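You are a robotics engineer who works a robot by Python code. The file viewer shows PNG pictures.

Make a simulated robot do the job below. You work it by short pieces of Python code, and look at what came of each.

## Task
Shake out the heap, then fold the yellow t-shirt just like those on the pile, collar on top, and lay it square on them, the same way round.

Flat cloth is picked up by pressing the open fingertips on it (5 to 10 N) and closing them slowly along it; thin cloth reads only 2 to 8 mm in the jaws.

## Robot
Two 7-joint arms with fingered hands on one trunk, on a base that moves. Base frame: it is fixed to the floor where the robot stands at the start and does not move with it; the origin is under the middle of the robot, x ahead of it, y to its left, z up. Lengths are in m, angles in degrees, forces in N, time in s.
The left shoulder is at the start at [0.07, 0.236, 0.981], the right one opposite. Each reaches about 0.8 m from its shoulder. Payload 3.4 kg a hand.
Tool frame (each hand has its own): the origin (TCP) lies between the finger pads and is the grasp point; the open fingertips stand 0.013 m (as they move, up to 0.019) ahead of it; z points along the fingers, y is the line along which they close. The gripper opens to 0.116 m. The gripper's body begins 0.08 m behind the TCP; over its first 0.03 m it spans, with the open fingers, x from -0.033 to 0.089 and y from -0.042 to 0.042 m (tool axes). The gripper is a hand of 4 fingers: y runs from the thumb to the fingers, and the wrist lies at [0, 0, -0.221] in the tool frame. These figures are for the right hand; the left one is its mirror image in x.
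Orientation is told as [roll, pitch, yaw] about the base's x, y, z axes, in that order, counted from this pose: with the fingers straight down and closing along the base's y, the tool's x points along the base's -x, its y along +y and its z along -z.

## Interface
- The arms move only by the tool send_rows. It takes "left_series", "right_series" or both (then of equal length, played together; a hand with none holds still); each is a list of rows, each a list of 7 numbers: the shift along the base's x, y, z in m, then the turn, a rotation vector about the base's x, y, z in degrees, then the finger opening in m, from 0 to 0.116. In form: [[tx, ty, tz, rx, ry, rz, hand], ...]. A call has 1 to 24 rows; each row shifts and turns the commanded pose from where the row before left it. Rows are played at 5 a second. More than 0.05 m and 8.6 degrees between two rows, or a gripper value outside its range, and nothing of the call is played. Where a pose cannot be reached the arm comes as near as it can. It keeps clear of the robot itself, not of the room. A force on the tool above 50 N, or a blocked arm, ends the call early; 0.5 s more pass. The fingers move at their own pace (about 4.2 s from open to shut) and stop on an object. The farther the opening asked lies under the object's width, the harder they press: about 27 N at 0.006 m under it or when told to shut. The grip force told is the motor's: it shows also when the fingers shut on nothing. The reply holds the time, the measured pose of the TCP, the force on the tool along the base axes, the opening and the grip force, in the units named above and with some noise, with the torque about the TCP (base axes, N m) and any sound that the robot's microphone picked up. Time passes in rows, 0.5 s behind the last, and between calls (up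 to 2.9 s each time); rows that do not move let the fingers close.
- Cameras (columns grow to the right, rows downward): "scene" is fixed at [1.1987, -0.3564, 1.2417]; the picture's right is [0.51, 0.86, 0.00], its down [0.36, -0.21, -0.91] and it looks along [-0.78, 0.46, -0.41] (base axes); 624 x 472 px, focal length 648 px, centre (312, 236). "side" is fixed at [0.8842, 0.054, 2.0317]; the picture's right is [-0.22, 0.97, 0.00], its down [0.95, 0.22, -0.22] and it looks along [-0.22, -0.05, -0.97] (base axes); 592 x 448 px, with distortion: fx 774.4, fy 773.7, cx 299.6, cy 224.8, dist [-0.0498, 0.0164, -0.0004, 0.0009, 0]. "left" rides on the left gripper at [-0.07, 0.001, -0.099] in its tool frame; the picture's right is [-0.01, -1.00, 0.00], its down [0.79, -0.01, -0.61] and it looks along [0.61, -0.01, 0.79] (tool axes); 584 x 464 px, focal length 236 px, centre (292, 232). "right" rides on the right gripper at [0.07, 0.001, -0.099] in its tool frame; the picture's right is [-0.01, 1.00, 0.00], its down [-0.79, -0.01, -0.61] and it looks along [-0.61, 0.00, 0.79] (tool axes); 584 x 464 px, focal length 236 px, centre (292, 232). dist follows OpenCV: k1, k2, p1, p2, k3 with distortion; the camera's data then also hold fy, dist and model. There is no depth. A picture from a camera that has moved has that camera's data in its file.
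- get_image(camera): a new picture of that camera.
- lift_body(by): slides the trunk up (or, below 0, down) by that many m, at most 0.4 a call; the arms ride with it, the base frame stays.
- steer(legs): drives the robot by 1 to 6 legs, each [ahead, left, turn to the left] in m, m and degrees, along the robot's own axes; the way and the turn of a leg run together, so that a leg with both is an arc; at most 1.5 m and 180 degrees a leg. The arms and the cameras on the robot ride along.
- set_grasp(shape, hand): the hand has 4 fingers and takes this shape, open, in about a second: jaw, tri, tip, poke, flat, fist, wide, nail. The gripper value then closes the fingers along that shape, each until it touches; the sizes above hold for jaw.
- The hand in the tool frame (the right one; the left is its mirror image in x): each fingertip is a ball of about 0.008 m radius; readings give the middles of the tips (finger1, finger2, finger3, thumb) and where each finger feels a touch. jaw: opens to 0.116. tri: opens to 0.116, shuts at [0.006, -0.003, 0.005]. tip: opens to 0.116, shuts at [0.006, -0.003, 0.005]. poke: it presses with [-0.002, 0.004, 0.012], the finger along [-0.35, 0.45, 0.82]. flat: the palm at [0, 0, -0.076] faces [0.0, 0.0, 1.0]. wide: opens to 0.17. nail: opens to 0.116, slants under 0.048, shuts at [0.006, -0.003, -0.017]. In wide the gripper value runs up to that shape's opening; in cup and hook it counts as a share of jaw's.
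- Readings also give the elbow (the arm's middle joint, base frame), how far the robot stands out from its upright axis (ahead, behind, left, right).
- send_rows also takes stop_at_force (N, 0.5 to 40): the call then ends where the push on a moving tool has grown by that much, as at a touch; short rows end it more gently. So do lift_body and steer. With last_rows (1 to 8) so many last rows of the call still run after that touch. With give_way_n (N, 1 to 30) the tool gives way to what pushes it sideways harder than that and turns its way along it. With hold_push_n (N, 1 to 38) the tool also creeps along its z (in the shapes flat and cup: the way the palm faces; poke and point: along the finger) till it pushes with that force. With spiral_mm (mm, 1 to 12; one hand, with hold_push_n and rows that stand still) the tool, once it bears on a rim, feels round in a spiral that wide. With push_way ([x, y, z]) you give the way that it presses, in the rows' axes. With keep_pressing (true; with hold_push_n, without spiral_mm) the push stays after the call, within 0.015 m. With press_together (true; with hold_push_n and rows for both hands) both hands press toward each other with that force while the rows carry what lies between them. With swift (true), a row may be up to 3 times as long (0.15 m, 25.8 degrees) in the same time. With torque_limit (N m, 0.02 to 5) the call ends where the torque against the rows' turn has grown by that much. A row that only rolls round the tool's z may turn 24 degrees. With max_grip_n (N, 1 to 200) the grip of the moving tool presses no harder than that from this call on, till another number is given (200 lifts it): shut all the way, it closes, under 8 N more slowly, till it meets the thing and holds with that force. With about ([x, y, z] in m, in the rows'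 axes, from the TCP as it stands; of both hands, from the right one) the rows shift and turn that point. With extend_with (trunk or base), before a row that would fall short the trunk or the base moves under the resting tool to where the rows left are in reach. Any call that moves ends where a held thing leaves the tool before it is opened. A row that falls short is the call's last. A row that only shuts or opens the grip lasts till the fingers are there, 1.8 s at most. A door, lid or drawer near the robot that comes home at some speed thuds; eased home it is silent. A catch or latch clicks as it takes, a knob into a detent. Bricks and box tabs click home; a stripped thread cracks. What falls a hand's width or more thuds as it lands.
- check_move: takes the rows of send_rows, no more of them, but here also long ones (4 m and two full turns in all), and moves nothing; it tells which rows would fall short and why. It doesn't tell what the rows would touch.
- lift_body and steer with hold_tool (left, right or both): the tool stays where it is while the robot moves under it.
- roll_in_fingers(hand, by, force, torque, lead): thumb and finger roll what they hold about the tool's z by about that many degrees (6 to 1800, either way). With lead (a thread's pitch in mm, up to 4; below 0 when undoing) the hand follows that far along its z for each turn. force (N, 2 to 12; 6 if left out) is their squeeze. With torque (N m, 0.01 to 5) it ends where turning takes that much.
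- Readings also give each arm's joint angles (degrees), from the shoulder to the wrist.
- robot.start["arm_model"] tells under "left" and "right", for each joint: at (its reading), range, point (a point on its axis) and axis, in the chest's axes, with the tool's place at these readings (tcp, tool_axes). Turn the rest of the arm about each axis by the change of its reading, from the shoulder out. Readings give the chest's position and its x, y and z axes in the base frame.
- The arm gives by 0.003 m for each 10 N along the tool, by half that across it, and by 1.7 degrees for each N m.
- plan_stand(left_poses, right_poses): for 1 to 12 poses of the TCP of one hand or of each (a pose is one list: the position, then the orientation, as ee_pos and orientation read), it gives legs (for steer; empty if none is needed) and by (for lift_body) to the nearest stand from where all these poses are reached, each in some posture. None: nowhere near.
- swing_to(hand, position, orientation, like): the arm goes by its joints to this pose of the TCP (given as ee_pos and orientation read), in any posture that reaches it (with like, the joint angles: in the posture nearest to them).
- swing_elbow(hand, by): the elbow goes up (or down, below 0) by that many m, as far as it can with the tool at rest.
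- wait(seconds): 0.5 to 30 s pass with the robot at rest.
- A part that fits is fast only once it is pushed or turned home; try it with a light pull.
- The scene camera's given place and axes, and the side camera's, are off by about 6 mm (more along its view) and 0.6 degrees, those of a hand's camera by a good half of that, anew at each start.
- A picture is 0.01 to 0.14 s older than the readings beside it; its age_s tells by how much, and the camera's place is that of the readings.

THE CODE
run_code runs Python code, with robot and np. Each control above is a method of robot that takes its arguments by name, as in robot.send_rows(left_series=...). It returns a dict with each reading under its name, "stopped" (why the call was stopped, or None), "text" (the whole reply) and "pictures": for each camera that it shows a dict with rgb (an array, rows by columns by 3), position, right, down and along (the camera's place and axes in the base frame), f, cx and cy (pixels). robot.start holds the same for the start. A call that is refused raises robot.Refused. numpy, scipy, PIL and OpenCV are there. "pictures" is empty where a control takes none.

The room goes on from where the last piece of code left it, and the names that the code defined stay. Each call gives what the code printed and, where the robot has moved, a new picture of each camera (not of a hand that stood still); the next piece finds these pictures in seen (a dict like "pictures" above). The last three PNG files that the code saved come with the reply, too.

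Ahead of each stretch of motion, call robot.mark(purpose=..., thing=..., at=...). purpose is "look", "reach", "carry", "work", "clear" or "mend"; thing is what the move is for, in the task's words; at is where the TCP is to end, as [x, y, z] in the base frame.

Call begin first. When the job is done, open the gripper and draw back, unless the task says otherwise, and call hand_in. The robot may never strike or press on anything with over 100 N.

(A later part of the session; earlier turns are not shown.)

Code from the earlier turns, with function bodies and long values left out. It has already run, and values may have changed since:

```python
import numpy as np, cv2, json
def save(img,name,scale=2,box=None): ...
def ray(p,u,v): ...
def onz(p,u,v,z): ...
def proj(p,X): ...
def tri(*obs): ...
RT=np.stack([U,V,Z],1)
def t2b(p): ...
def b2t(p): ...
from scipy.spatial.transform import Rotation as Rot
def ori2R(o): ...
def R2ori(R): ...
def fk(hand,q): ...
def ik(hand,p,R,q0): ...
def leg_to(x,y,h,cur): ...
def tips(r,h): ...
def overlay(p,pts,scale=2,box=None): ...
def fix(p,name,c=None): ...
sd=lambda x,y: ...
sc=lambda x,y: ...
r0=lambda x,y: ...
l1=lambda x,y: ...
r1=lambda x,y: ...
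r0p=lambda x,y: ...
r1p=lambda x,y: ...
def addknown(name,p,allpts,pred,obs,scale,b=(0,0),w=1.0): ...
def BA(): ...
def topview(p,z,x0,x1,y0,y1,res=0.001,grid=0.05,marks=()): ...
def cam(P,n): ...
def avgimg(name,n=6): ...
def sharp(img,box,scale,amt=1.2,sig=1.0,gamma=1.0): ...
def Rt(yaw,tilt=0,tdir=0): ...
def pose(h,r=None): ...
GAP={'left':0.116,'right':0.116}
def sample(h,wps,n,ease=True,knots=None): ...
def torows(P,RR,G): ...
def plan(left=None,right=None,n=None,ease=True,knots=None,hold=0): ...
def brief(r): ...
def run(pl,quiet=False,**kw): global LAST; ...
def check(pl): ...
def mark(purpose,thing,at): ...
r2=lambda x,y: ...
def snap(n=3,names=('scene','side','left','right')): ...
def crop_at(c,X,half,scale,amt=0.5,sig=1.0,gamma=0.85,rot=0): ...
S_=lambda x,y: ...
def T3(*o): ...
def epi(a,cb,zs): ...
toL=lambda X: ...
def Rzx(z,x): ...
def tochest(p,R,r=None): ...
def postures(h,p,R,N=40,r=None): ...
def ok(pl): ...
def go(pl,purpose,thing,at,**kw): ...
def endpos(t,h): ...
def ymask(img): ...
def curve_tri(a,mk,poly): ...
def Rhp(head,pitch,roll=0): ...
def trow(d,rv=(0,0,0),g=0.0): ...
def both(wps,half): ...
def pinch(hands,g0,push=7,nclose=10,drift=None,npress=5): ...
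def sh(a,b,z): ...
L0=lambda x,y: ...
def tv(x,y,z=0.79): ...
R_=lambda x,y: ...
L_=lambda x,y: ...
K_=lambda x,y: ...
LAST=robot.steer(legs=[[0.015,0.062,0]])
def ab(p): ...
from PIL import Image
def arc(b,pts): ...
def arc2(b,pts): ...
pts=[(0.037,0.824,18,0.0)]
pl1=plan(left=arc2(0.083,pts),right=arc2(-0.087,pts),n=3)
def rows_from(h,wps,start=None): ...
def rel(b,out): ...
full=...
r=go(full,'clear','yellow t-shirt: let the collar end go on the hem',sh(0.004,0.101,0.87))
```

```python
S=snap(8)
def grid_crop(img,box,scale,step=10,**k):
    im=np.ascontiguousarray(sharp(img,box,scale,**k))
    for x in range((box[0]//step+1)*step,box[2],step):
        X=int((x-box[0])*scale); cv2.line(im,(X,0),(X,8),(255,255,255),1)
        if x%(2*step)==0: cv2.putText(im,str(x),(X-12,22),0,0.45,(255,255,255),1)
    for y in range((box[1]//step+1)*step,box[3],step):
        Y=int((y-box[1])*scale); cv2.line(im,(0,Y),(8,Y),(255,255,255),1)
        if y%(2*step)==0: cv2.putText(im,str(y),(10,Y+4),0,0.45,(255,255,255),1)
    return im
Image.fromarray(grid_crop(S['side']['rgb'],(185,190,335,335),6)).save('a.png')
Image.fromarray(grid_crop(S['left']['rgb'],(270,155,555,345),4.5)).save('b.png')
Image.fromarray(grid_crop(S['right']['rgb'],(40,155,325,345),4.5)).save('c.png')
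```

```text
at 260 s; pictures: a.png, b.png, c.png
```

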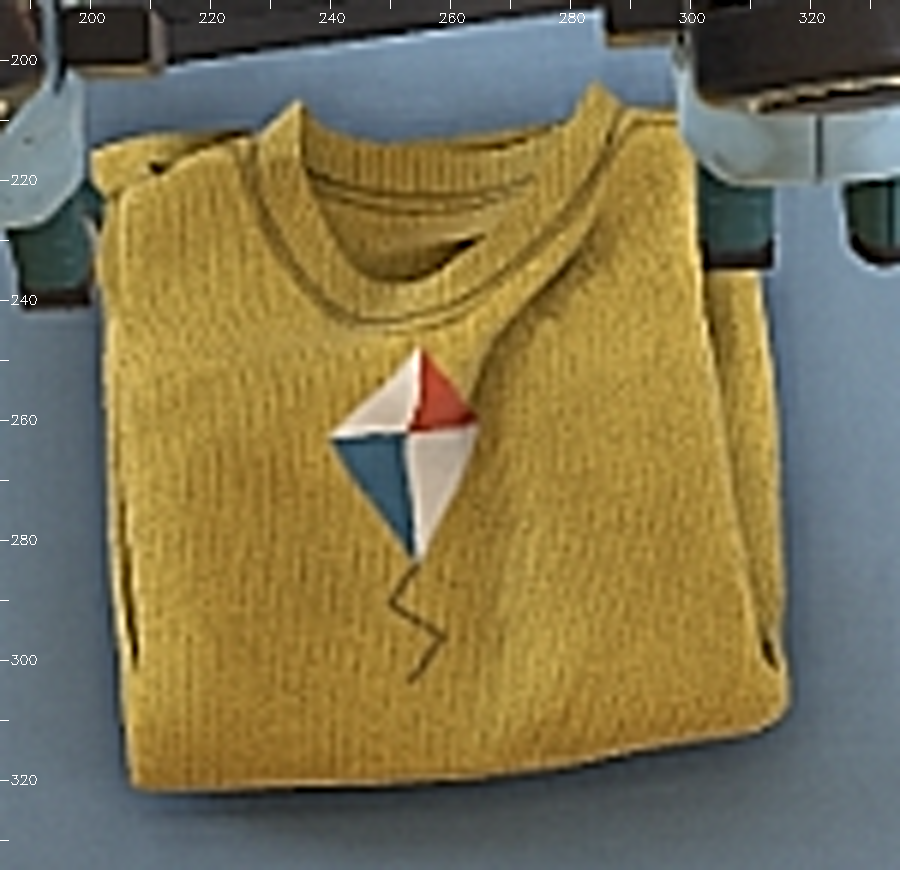

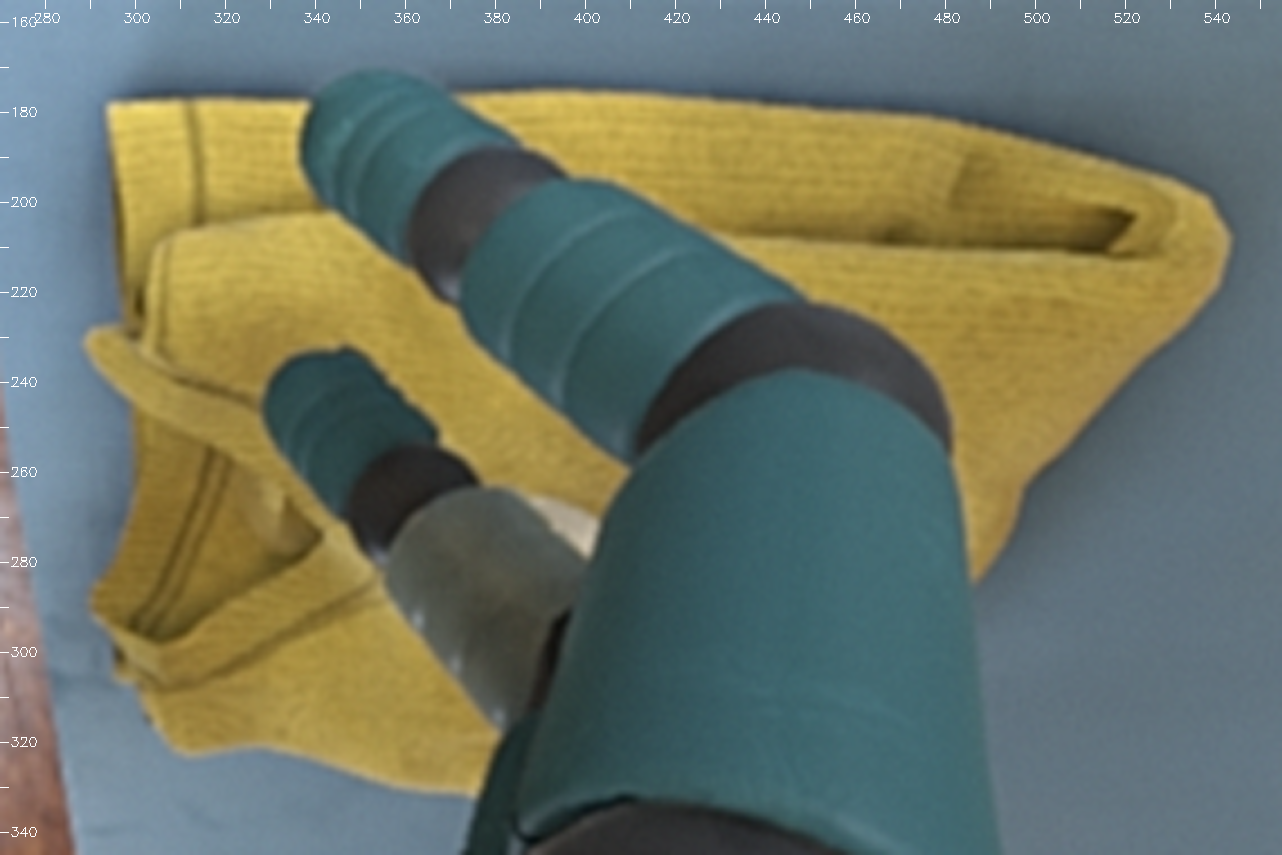

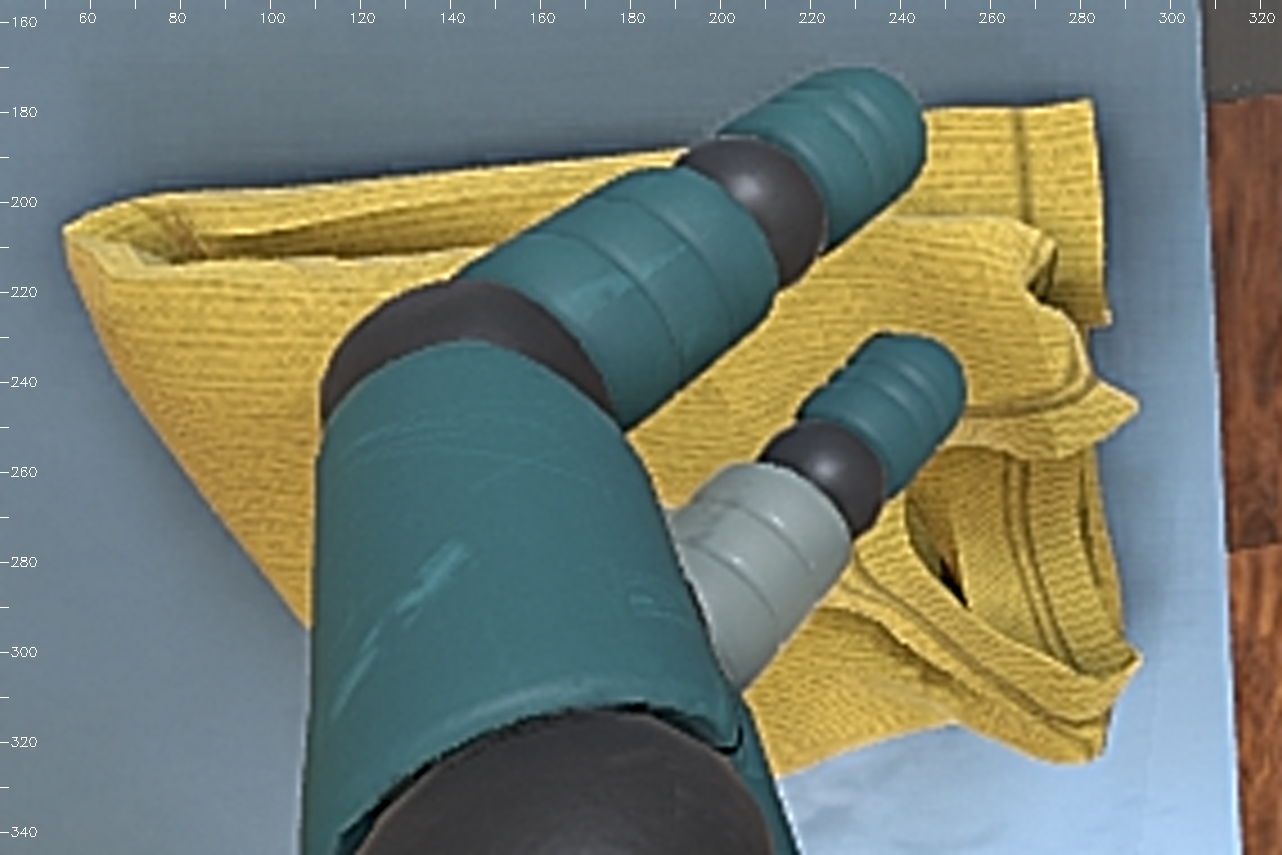

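```python
sd,sc,l_,r_=S['side'],S['scene'],S['left'],S['right']
def scp(x,y): return (sc,160+x/3.8,270+y/3.8)
def sdp(x,y): return (sd,185+x/6,190+y/6)
def lp(x,y): return (l_,270+x/4.5,155+y/4.5)
def rp(x,y): return (r_,40+x/4.5,155+y/4.5)
P={}
P['collar tip L']=T3(sdp(595,80),lp(85,340),rp(1142,657))
P['collar tip R']=T3(sdp(298,100),lp(92,600),rp(1138,405))
P['hem R']=T3(sdp(92,150),rp(1092,100),scp(125,418))
P['shoulder L neck']=T3(sdp(625,112),lp(150,345),rp(1100,750),scp(515,117))
P['shoulder R neck']=T3(sdp(250,140),rp(1088,375),scp(268,275))
P['shoulder R out']=T3(sdp(122,190),rp(1040,235),scp(188,345))
P['kite top']=T3(sdp(421,348),scp(497,297))
P['kite bottom']=T3(sdp(418,565),scp(628,410))
P['kite L']=T3(sdp(478,425),scp(577,338))
P['kite R']=T3(sdp(330,438),scp(493,368))
P['kite c']=T3(sdp(408,432),scp(537,363))
P['tail']=T3(sdp(412,682),scp(705,472))
P['fold R']=T3(sdp(135,788),rp(65,235),scp(560,690))
P['fold L']=T3(sdp(785,722),lp(1230,240),scp(955,345))
for k,(X,e) in P.items(): print(k,X,ab(X).round(4),e)
X=b2t(onz(*lp(108,103),0.783)); print('hem L',X,ab(X))
X=b2t(onz(*lp(160,235),0.80)); print('shoulder L out if z .80',X,ab(X))
X=b2t(onz(*lp(160,235),0.82)); print('shoulder L out if z .82',X,ab(X))
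```

```text
collar tip L [ 0.5224 -0.2362  0.8108] [-0.0077  0.0493] [0.0007 0.0006 0.0003]
collar tip R [ 0.5161 -0.3169  0.807 ] [-0.0073 -0.0316] [0.0003 0.0004 0.0003]
hem R [ 0.5158 -0.3761  0.7833] [-0.0028 -0.0906] [0.0001 0.0005 0.0005]
shoulder L neck [ 0.5375 -0.2265  0.8263] [0.0066 0.0602] [0.0028 0.0011 0.0016 0.0031]
shoulder R neck [ 0.5267 -0.3295  0.812 ] [ 0.0043 -0.0433] [0.0012 0.002  0.0029]
shoulder R out [ 0.5328 -0.3654  0.811 ] [ 0.0133 -0.0786] [0.0028 0.003  0.0007]
kite top [ 0.5902 -0.2924  0.813 ] [ 0.0645 -0.0011] [0.0003 0.0003]
kite bottom [ 0.6468 -0.3011  0.8038] [ 0.1216 -0.0052] [0.0004 0.0004]
kite L [ 0.6109 -0.2801  0.8007] [0.0841 0.0128] [0.0002 0.0002]
kite R [ 0.6114 -0.3194  0.8127] [ 0.0878 -0.0263] [0.0001 0.0001]
kite c [ 0.6107 -0.2989  0.8023] [ 0.0855 -0.0059] [0. 0.]
tail [ 0.6777 -0.3067  0.801 ] [ 0.1529 -0.0082] [0.0001 0.0001]
fold R [ 0.6933 -0.3849  0.7912] [ 0.1748 -0.0849] [0.0013 0.0021 0.0031]
fold L [ 0.7022 -0.2132  0.8035] [0.1696 0.087 ] [0.0033 0.0024 0.0016]
hem L [ 0.52484093 -0.20141213  0.783     ] [-0.00808618  0.08420846]
shoulder L out if z .80 [ 0.53580216 -0.22003041  0.8       ] [0.00436375 0.06655093]
shoulder L out if z .82 [ 0.53839416 -0.20793833  0.82      ] [0.00595623 0.07881474]
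at 260 s; pictures: none, as the robot has not moved
```

```python
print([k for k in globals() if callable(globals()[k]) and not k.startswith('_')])
# table edge from the hand cameras
def edge_pts(c,rows,x0,x1):
    im=c['rgb'].astype(float); out=[]
    for y in rows:
        s=(im[y-1:y+2,x0:x1,2]-im[y-1:y+2,x0:x1,0]).mean(0)+0.5*im[y-1:y+2,x0:x1].mean((0,2))
        d=np.abs(np.diff(s)); i=d.argmax(); j=np.arange(max(i-2,0),min(i+3,len(d))); x=(d[j]*j).sum()/d[j].sum()+1+x0
        out.append(b2t(onz(c,x,y+0.5,0.779))[:2].round(4).tolist())
    return out
print('L',edge_pts(l_,[20,60,100,140,230,280,330,360],215,292))
print('R',edge_pts(r_,[20,60,100,140,200,240,280,330],296,325))
def Rg(T,side,toe=0,yaw=90):
    s=1 if side=='left' else -1
    R=Rt(yaw,T,yaw-90)
    # toe in: turn about the tool's y so that the fingers point a little inward
    for sg in (1,-1):
        Rn=R@Rot.from_euler('y',sg*toe,degrees=True).as_matrix()
        if toe==0 or (Rn[1,2]-R[1,2])*s<0: return Rn
def tipoff(R,g,upper=True):
    y=(g/2+0.008); return R@np.array([0,-y if upper else y,0.005])
print(Rg(50,'left',5).round(2),tipoff(Rg(50,'left'),0.1))
def chk_long(Ls,Rs):
    pl={'left_series':rows_from('left',Ls),'right_series':rows_from('right',Rs)}
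    return robot.check_move(**pl)['text'].split('\n')[0]
for back in (0,0.1,0.15,0.2,0.25):
  for dz in (0,0.1):
    W={}
    for h,v in(('left',-0.238),('right',-0.346)):
        w=[]
        for (u,z,T,g) in [(0.566,0.85,30,0.10),(0.566,0.803,40,0.11),(0.535,0.803,50,0.09),(0.503,0.803,60,0.07),(0.503,0.803,60,0.012),(0.54,0.90,50,0.012),(0.62,0.99,35,0.012)]:
            R=Rg(T,h,5); w.append((np.array([u+back,v,z+dz])-tipoff(R,g),R,g))
        W[h]=w
    print(back,dz,chk_long(W['left'],W['right'])[:330])
```

```text
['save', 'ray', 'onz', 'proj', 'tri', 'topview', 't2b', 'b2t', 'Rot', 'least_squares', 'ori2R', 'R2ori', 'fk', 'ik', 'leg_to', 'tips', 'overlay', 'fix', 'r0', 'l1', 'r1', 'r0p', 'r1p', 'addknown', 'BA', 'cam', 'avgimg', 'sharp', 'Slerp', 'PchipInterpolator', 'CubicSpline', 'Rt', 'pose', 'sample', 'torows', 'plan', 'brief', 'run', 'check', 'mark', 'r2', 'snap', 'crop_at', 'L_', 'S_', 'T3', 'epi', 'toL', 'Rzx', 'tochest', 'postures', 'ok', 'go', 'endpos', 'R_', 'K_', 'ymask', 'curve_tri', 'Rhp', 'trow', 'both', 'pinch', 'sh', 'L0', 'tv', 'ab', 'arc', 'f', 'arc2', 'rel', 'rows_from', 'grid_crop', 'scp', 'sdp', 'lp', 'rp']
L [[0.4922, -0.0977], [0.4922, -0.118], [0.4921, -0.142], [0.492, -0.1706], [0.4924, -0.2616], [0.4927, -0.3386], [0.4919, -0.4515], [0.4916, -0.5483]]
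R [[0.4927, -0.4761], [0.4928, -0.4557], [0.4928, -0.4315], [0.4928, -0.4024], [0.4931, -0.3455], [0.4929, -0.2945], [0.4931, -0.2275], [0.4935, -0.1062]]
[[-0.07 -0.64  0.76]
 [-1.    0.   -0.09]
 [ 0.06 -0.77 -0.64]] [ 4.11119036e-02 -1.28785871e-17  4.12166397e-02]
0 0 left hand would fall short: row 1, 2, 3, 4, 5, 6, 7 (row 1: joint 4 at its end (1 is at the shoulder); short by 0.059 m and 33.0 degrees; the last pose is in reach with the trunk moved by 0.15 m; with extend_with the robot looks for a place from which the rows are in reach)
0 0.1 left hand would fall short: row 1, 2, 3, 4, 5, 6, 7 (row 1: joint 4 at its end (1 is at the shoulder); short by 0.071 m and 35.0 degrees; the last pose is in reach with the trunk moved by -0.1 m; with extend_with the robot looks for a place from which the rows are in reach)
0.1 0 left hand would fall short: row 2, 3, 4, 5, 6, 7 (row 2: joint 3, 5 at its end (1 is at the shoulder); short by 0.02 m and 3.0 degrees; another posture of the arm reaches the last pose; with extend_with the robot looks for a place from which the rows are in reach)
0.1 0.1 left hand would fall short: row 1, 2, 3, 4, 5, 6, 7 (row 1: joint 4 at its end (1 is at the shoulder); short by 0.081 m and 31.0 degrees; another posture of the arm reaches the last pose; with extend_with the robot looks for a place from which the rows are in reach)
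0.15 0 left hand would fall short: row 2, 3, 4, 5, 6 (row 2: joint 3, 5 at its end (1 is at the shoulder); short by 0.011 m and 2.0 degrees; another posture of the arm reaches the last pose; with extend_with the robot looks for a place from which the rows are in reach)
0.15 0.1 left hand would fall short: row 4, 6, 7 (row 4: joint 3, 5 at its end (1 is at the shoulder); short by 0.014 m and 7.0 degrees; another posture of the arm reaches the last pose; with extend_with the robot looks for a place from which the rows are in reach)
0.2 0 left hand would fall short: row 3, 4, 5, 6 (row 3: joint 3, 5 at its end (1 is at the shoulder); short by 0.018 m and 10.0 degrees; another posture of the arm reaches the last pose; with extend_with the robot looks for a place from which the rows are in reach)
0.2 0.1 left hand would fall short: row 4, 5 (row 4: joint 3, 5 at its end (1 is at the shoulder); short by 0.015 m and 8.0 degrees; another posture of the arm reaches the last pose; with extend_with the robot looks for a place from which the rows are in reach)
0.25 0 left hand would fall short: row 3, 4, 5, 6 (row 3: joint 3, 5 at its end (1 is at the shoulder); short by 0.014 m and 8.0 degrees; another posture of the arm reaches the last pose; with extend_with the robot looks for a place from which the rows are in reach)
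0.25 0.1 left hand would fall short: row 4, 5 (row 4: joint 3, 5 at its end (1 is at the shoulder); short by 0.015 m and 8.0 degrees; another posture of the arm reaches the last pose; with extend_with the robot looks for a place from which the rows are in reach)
at 260 s; pictures: scene, side
```

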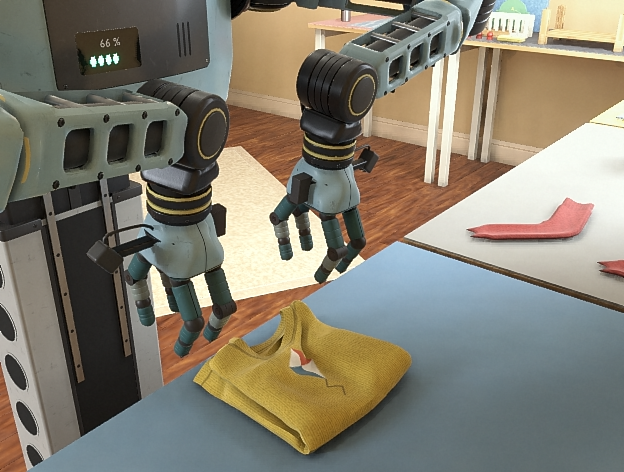

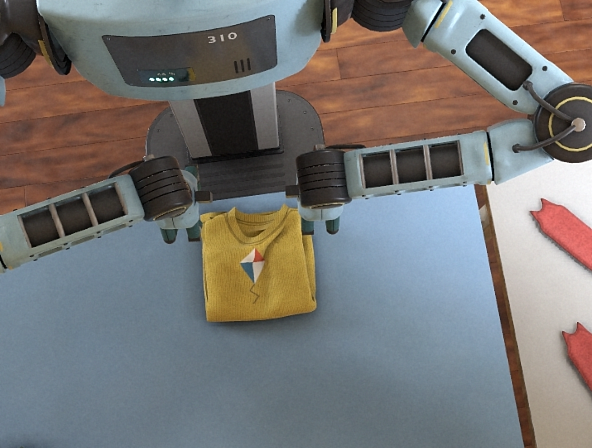

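```python
import re
def seq(back,dz,Tm,toe=5):
    W={}
    for h,v in(('left',-0.238),('right',-0.346)):
        p0,R0_=pose(h)
        w=[(p0+np.array([back,0,dz]),R0_,0.044)]
        for (u,z,T,g) in [(0.566,0.85,25,0.10),(0.566,0.803,40,0.11),(0.535,0.803,(40+Tm)/2,0.09),(0.503,0.803,Tm,0.07),(0.503,0.803,Tm,0.012),(0.54,0.90,45,0.012),(0.62,0.99,30,0.012)]:
            R=Rg(T,h,toe); w.append((np.array([u+back,v,z+dz])-tipoff(R,g),R,g))
        W[h]=w
    return W
for back in (0.2,0.3,0.35,0.4):
  for dz in (-0.1,0,0.1,0.2):
    W=seq(back,dz,55)
    print(back,dz,chk_long(W['left'],W['right'])[:170])
```

```text
0.2 -0.1 left hand would fall short: row 3, 4, 5, 6, 7 (row 3: joint 3, 5 at its end (1 is at the shoulder); short by 0.027 m and 7.0 degrees; another posture of the arm reaches t
0.2 0 left hand would fall short: row 4, 5, 6, 7 (row 4: joint 3, 5 at its end (1 is at the shoulder); short by 0.019 m and 8.0 degrees; another posture of the arm reaches the 
0.2 0.1 left hand would fall short: row 5 (row 5: joint 3, 5 at its end (1 is at the shoulder); short by 0.007 m and 2.0 degrees; another posture of the arm reaches the last pose
0.2 0.2 left hand would fall short: row 4, 5, 6, 7 (row 4: joint 4 at its end (1 is at the shoulder); short by 0.009 m and 3.0 degrees; another posture of the arm reaches the las
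0.3 -0.1 left hand would fall short: row 3, 4, 5, 6, 7 (row 3: joint 3, 5 at its end (1 is at the shoulder); short by 0.004 m and 1.0 degrees; another posture of the arm reaches t
0.3 0 left hand would fall short: row 4, 5, 6, 7 (row 4: joint 5 at its end (1 is at the shoulder); short by 0.014 m and 6.0 degrees; another posture of the arm reaches the las
0.3 0.1 left hand would fall short: row 5 (row 5: joint 3, 5 at its end (1 is at the shoulder); short by 0.004 m and 2.0 degrees; another posture of the arm reaches the last pose
0.3 0.2 every row is in reach
0.35 -0.1 left hand would fall short: row 1, 4, 5, 6, 7 (row 1: the arm is stretched; short by 0.02 m and 0.0 degrees; another posture of the arm reaches the last pose; with extend
0.35 0 left hand would fall short: row 5, 6 (row 5: joint 3, 5 at its end (1 is at the shoulder); short by 0.022 m and 8.0 degrees; another posture of the arm reaches the last p
0.35 0.1 every row is in reach
0.35 0.2 every row is in reach
0.4 -0.1 left hand would fall short: row 1, 2, 4, 5, 6, 7 (row 1: the arm is stretched; short by 0.068 m and 0.0 degrees; another posture of the arm reaches the last pose; with ex
0.4 0 left hand would fall short: row 1, 2, 5, 6 (row 1: the arm is stretched; short by 0.042 m and 0.0 degrees; another posture of the arm reaches the last pose; with extend_w
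0.4 0.1 left hand would fall short: row 1 (row 1: the arm is stretched; short by 0.033 m and 0.0 degrees; another posture of the arm reaches the last pose; with extend_with the r
0.4 0.2 left hand would fall short: row 1, 2 (row 1: the arm is stretched; short by 0.039 m and 0.0 degrees; another posture of the arm reaches the last pose; with extend_with th
at 260 s; pictures: scene, side
```

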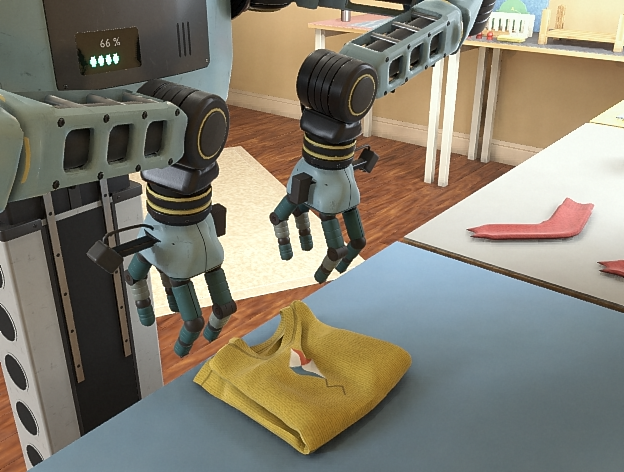

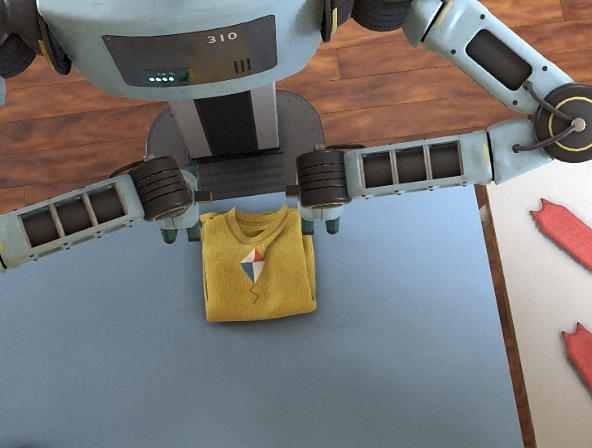

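```python
S0=S
g=0.07
Wd={}
for h,b in(('left',0.051),('right',-0.060)):
    R=Rg(-12,h,5,yaw=90-2.5)
    tip=sh(0.060,b,0.824)
    p=tip-tipoff(R,g)
    mid=p+np.array([0,0.012 if h=='left' else -0.012,0.028])
    Wd[h]=[(mid,R,g),(p,R,g)]
    print(h,p.round(4),tip.round(4))
# whole path check
ext={h:Wd[h]+[(Wd[h][-1][0]+np.array([0,0,-0.022]),Wd[h][-1][1],g),(Wd[h][-1][0]+np.array([-0.079 if h=='left' else -0.070,0,-0.022]),Wd[h][-1][1],g),(Wd[h][-1][0]+np.array([-0.079 if h=='left' else -0.070,0,0.02]),Rg(-16,h,5),g)] for h in Wd}
print(chk_long(ext['left'],ext['right']))
pl=plan(left=Wd['left'],right=Wd['right'],n=7)
print(ok(pl))
```

```text
left [ 0.549  -0.2379  0.8378] [ 0.59   -0.2401  0.824 ]
right [ 0.5399 -0.3494  0.8378] [ 0.5809 -0.3507  0.824 ]
every row is in reach
(True, 'every row is in reach')
at 260 s; pictures: scene, side
```

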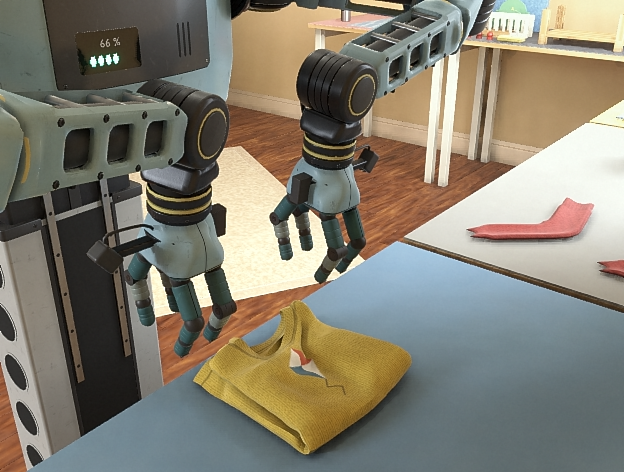

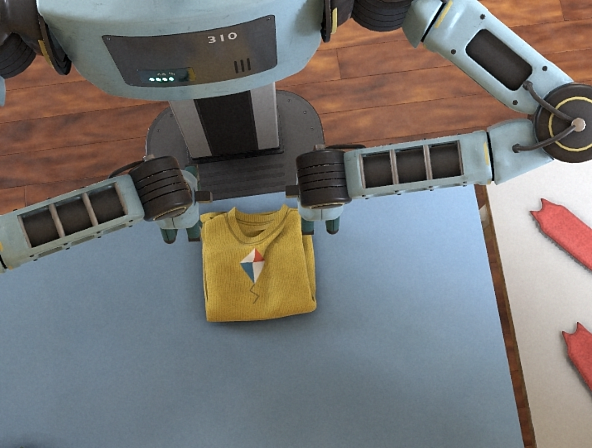

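```python
r=go(pl,'reach','folded yellow t-shirt: fingertips on top, to draw it to the table edge',Wd['left'][-1][0])
if r and not r['stopped']:
    mark('work','folded yellow t-shirt: draw it over the table edge',Wd['left'][-1][0]+np.array([-0.079,0,-0.022]))
    r=run({h+'_series':[trow((0,0,0),g=g)]*8 for h in('left','right')},hold_push_n=4)
    for h in('left','right'): print(h,(tips(LAST,h)@RT).round(4).tolist())
    S1=snap(4)
    Image.fromarray(sharp(S1['scene']['rgb'],(160,270,440,472),3.8)).save('b.png')
    Image.fromarray(np.hstack([sharp(S1['left']['rgb'],(0,0,584,464),1.4),sharp(S1['right']['rgb'],(0,0,584,464),1.4)])).save('c.png')
```

```text
t 261.9 stopped None
left [ 0.5487 -0.2376  0.8378] z [-0.21 -0.07 -0.97] y [-0.98  0.04  0.21] F [-0.7 -0.8  1.4] gap 0.0697 grip 0.0 q [78, 41, -110, 130, -103, 71, 88]
right [ 0.54   -0.3495  0.8382] z [-0.2   0.09 -0.97] y [-0.98  0.04  0.21] F [ 0.   0.9 -0.1] gap 0.0692 grip 0.0 q [76, 28, -108, 124, -103, 71, 101]
  | left joints allow a turn about the tool's z of: [260.0, -90.0]
  | right joints allow a turn about the tool's z of: [70.0, -270.0]
t 263.9 stopped None
left [ 0.5483 -0.2382  0.8336] z [-0.21 -0.07 -0.97] y [-0.98  0.04  0.21] F [-1.3 -0.7  1.4] gap 0.0697 grip 0.1 q [77, 41, -110, 129, -104, 70, 88]
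right [ 0.5374 -0.3486  0.8282] z [-0.2   0.1  -0.97] y [-0.98  0.04  0.21] F [ 0.7  0.4 -0.1] gap 0.0692 grip 0.1 q [75, 27, -108, 123, -105, 70, 101]
  | left joints allow a turn about the tool's z of: [260.0, -90.0]
  | right joints allow a turn about the tool's z of: [70.0, -270.0]
left [[0.5055, -0.2173, 0.8364], [0.5049, -0.2559, 0.8391], [0.5892, -0.2592, 0.8212], [0.5902, -0.2219, 0.8186]]
right [[0.4926, -0.3648, 0.8304], [0.4964, -0.3279, 0.8335], [0.5782, -0.331, 0.8157], [0.5765, -0.3687, 0.8139]]
at 264 s; pictures: scene, right, left, side, b.png, c.png
```

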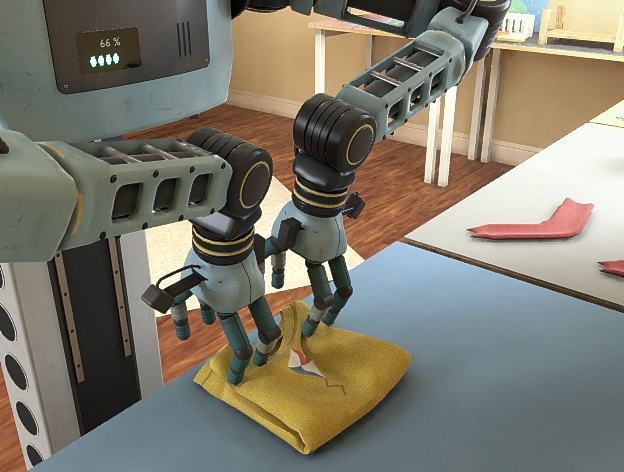

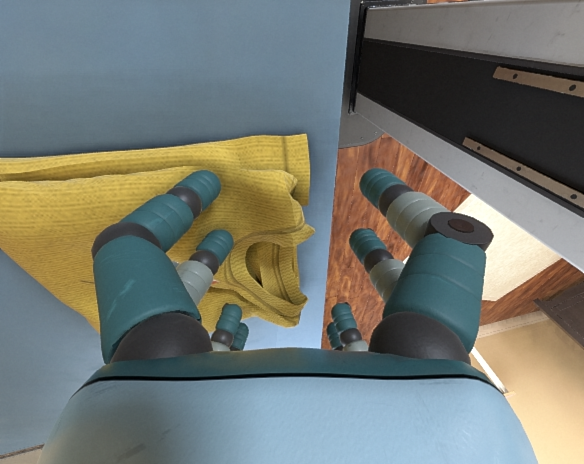

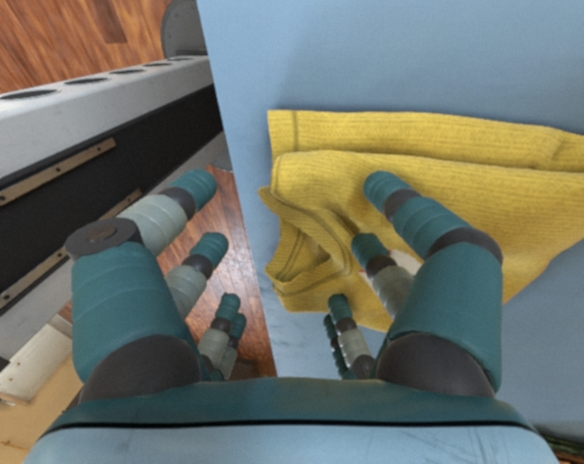

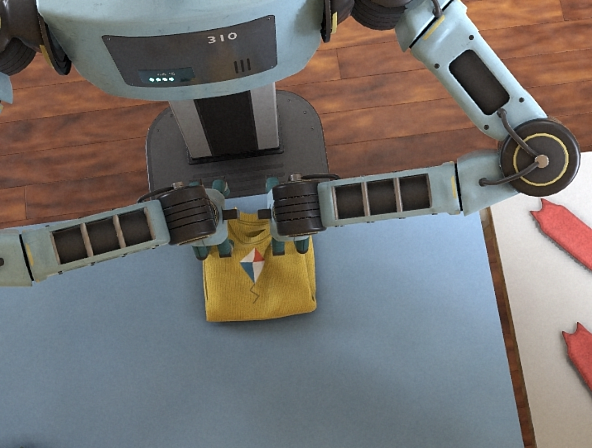

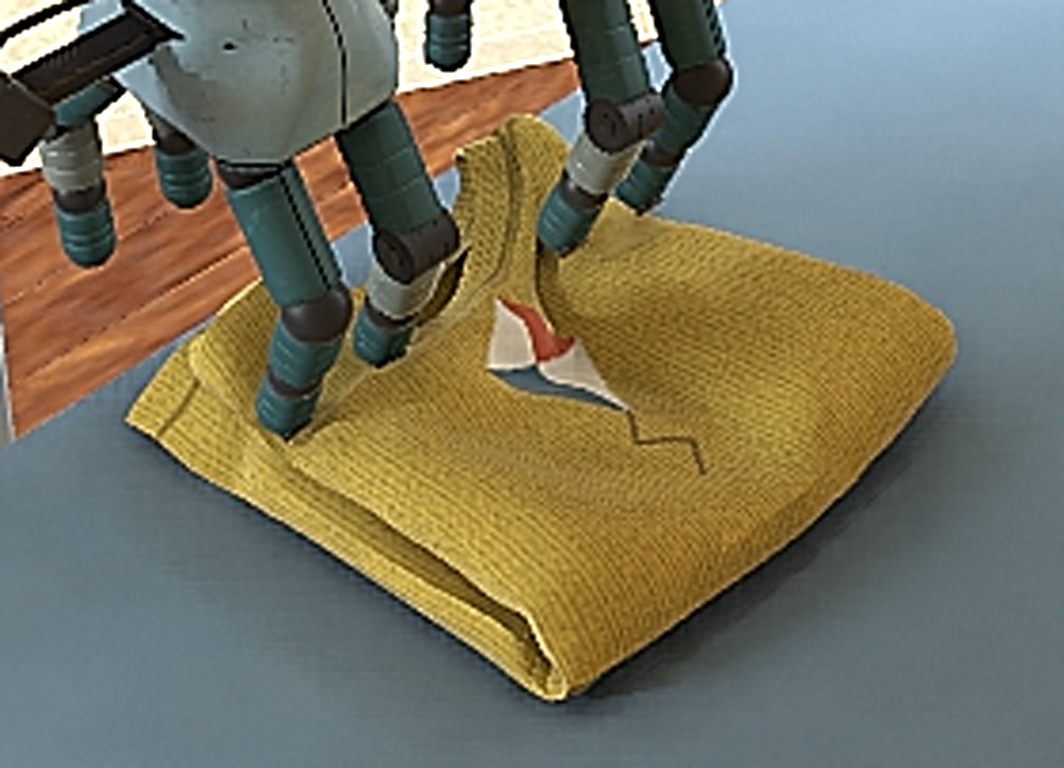

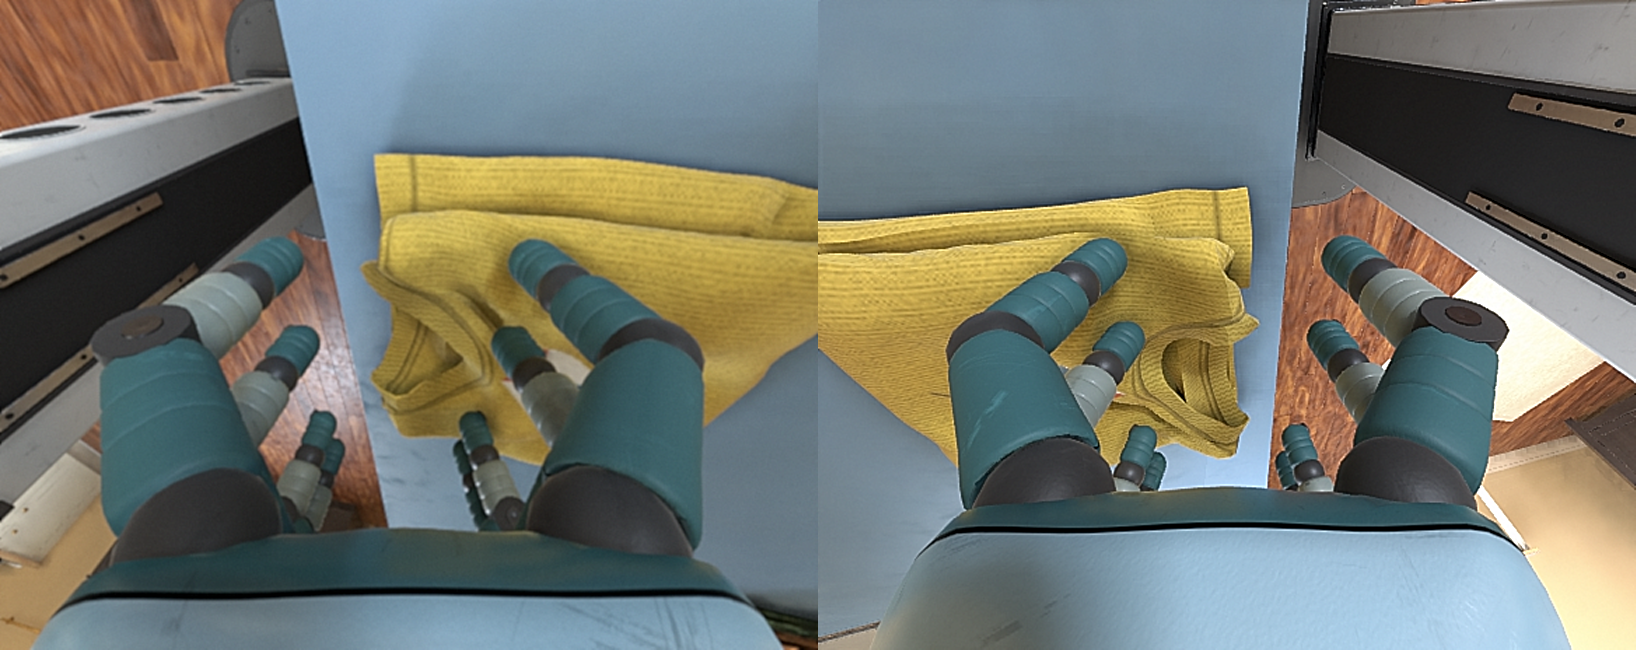

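```python
rows={'left_series':[trow((0,0,-0.005),g=g)]*3+[trow((0,0,0),g=g)]*5,'right_series':[trow((0.0005,0,-0.0033),g=g)]*3+[trow((0,0,0),g=g)]*5}
r=run(rows,hold_push_n=5)
for h in('left','right'): print(h,(tips(LAST,h)@RT).round(4).tolist())
```

```text
t 266.3 stopped None
left [ 0.5477 -0.2378  0.8192] z [-0.21 -0.07 -0.97] y [-0.98  0.04  0.21] F [-0.1 -1.2  1.5] gap 0.0697 grip 0.0 q [76, 40, -111, 128, -106, 69, 88]
right [ 0.5378 -0.3481  0.8108] z [-0.2   0.1  -0.98] y [-0.98  0.04  0.2 ] F [0.4 0.5 2.4] gap 0.071 grip 0.2 q [73, 27, -110, 121, -107, 68, 100]
  | left joints allow a turn about the tool's z of: [260.0, -90.0]
  | right joints allow a turn about the tool's z of: [80.0, -270.0]
left [[0.5049, -0.2168, 0.822], [0.5043, -0.2554, 0.8248], [0.5886, -0.2588, 0.8069], [0.5897, -0.2215, 0.8042]]
right [[0.493, -0.3642, 0.8128], [0.4969, -0.3273, 0.816], [0.58, -0.3299, 0.7991], [0.5778, -0.368, 0.7958]]
at 266 s; pictures: scene, right, left, side
```

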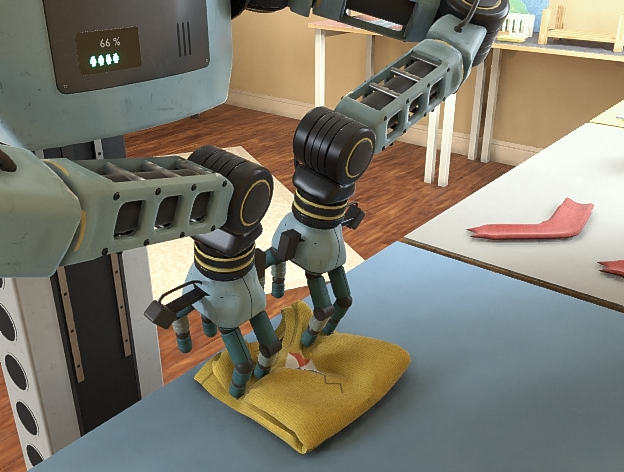

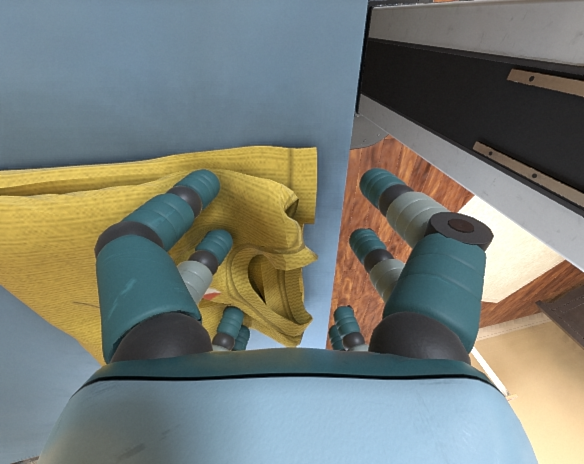

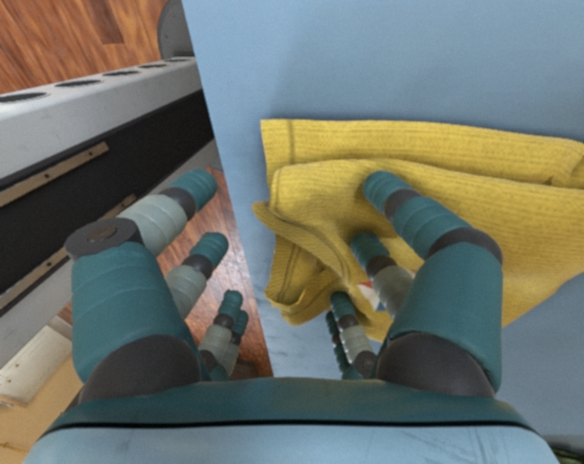

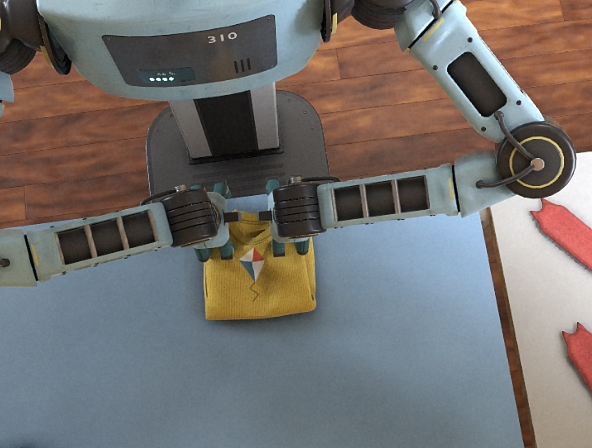

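```python
rows={'left_series':[trow((-0.0005,0,-0.0035),g=g)]*3+[trow((0,0,0),g=g)]*2,'right_series':[trow((0,0,-0.0007),g=g)]*3+[trow((0,0,0),g=g)]*2}
r=run(rows)
for h in('left','right'): print(h,(tips(LAST,h)@RT).round(4).tolist())
S1=snap(4)
```

```text
t 267.7 stopped None
left [ 0.5472 -0.2384  0.81  ] z [-0.2  -0.07 -0.98] y [-0.98  0.04  0.2 ] F [-0.3 -0.1  6.5] gap 0.0697 grip 0.1 q [74, 40, -112, 127, -108, 68, 88]
right [ 0.5377 -0.3478  0.8084] z [-0.2   0.1  -0.97] y [-0.98  0.04  0.21] F [ 0.2 -0.3  0.1] gap 0.0368 grip 0.6 q [73, 26, -110, 121, -107, 68, 100]
  | left joints allow a turn about the tool's z of: [260.0, -90.0]
  | right joints allow a turn about the tool's z of: [80.0, -270.0]
left [[0.5043, -0.2175, 0.8125], [0.5037, -0.2561, 0.8152], [0.5881, -0.2594, 0.7979], [0.5892, -0.2221, 0.7953]]
right [[0.5128, -0.3657, 0.8077], [0.5152, -0.3274, 0.811], [0.5615, -0.3298, 0.8014], [0.5626, -0.366, 0.7979]]
at 269 s; pictures: scene, right, left, side
```

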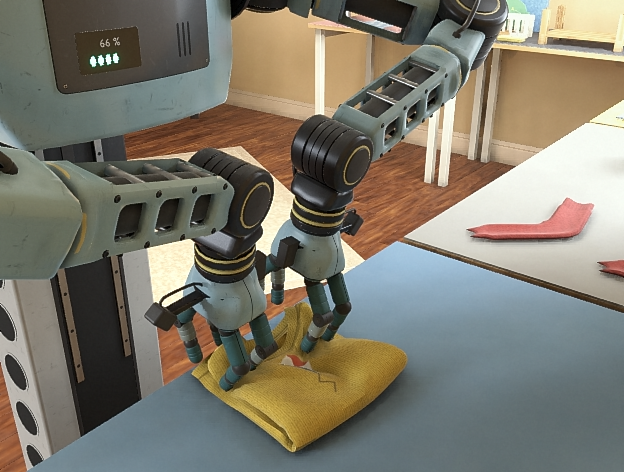

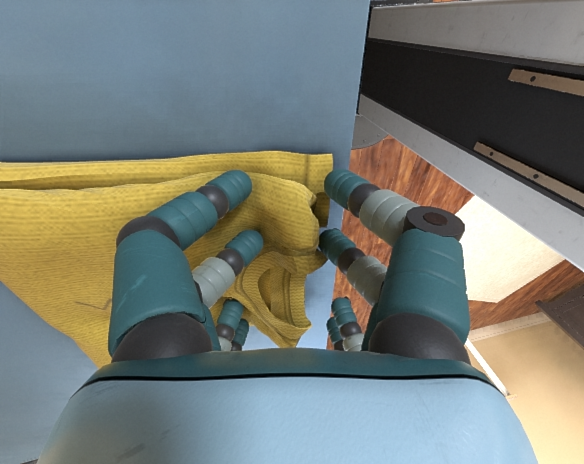

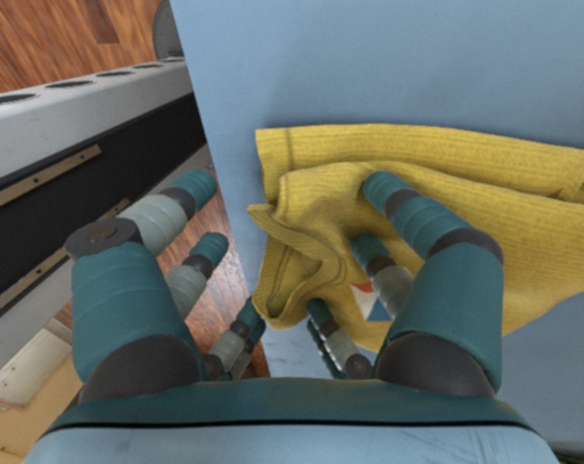

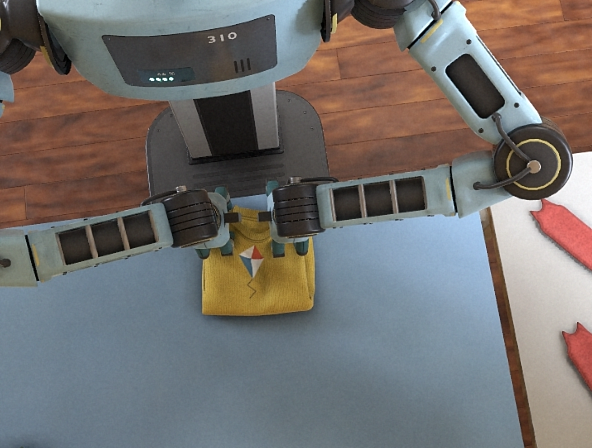

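```python
print(LAST['text'])
S1=snap(4)
Image.fromarray(topview(S1['side'],0.795,0.43,0.78,-0.48,-0.10,res=0.0005,grid=0.05)).save('a.png')
Image.fromarray(sharp(S1['scene']['rgb'],(160,270,440,472),3.8)).save('b.png')
Image.fromarray(np.hstack([sharp(S1['left']['rgb'],(150,100,450,380),2.6),sharp(S1['right']['rgb'],(130,100,430,380),2.6)])).save('c.png')
print(rows['right_series'],g)
```

```text
t: 267.7
left_ee_pos: [0.5961, -0.0296, 0.81]
left_orientation: [11.6, 4.6, 109.2]
left_contact_force: [-0.2, -0.2, 6.5]
left_mean force: [-0.07, -0.21, 6.16]
left_wrist_torque: [0.24, -0.34, 0.05]
left_finger_gap: 0.0697
left_grip_force: 0.1
left_shape: jaw
left_fingertips: [[-0.0195, 0.0433, 0.0047], [0.0192, 0.0428, 0.005], [0.0189, -0.0434, 0.005], [-0.0185, -0.0434, 0.0046]]
left_joint angles: [74.4, 39.7, -111.8, 126.7, -107.7, 68.4, 88.1]
left_elbow: [0.525, 0.268, 1.129]
right_ee_pos: [0.6259, -0.1353, 0.8084]
right_orientation: [12.0, -4.9, 107.1]
right_contact_force: [0.3, -0.2, 0.1]
right_mean force: [0.39, -0.05, 0.18]
right_wrist_torque: [0.05, -0.02, 0.0]
right_finger_gap: 0.0368
right_grip_force: 0.6
right_shape: jaw
right_fingertips: [[0.0194, 0.0234, 0.004], [-0.0191, 0.0234, 0.004], [-0.0188, -0.0239, 0.0037], [0.0174, -0.0273, 0.0034]]
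right_joint angles: [72.7, 26.5, -110.0, 120.8, -107.3, 68.1, 100.2]
right_elbow: [0.802, -0.402, 1.114]
left joints allow a turn about the tool's z of: [260.0, -90.0]
right joints allow a turn about the tool's z of: [80.0, -270.0]
trunk travel left (down, up): [-0.706, 0.234]
robot x, y, heading: [0.3938, -0.1969, 20.6]
stands out: [0.38, 0.26, 0.46, 0.4]
chest position: [0.3954, -0.1967, 1.2002]
chest axes: [[0.9368, 0.3499, -0.0021], [-0.3499, 0.9368, -0.0002], [0.0019, 0.0009, 1.0]]
[[0.0, 0.0, -0.0007, 0.0, 0.0, 0.0, 0.07], [0.0, 0.0, -0.0007, 0.0, 0.0, 0.0, 0.07], [0.0, 0.0, -0.0007, 0.0, 0.0, 0.0, 0.07], [0.0, 0.0, 0.0, 0.0, 0.0, 0.0, 0.07], [0.0, 0.0, 0.0, 0.0, 0.0, 0.0, 0.07]] 0.07
at 269 s; pictures: a.png, b.png, c.png
```

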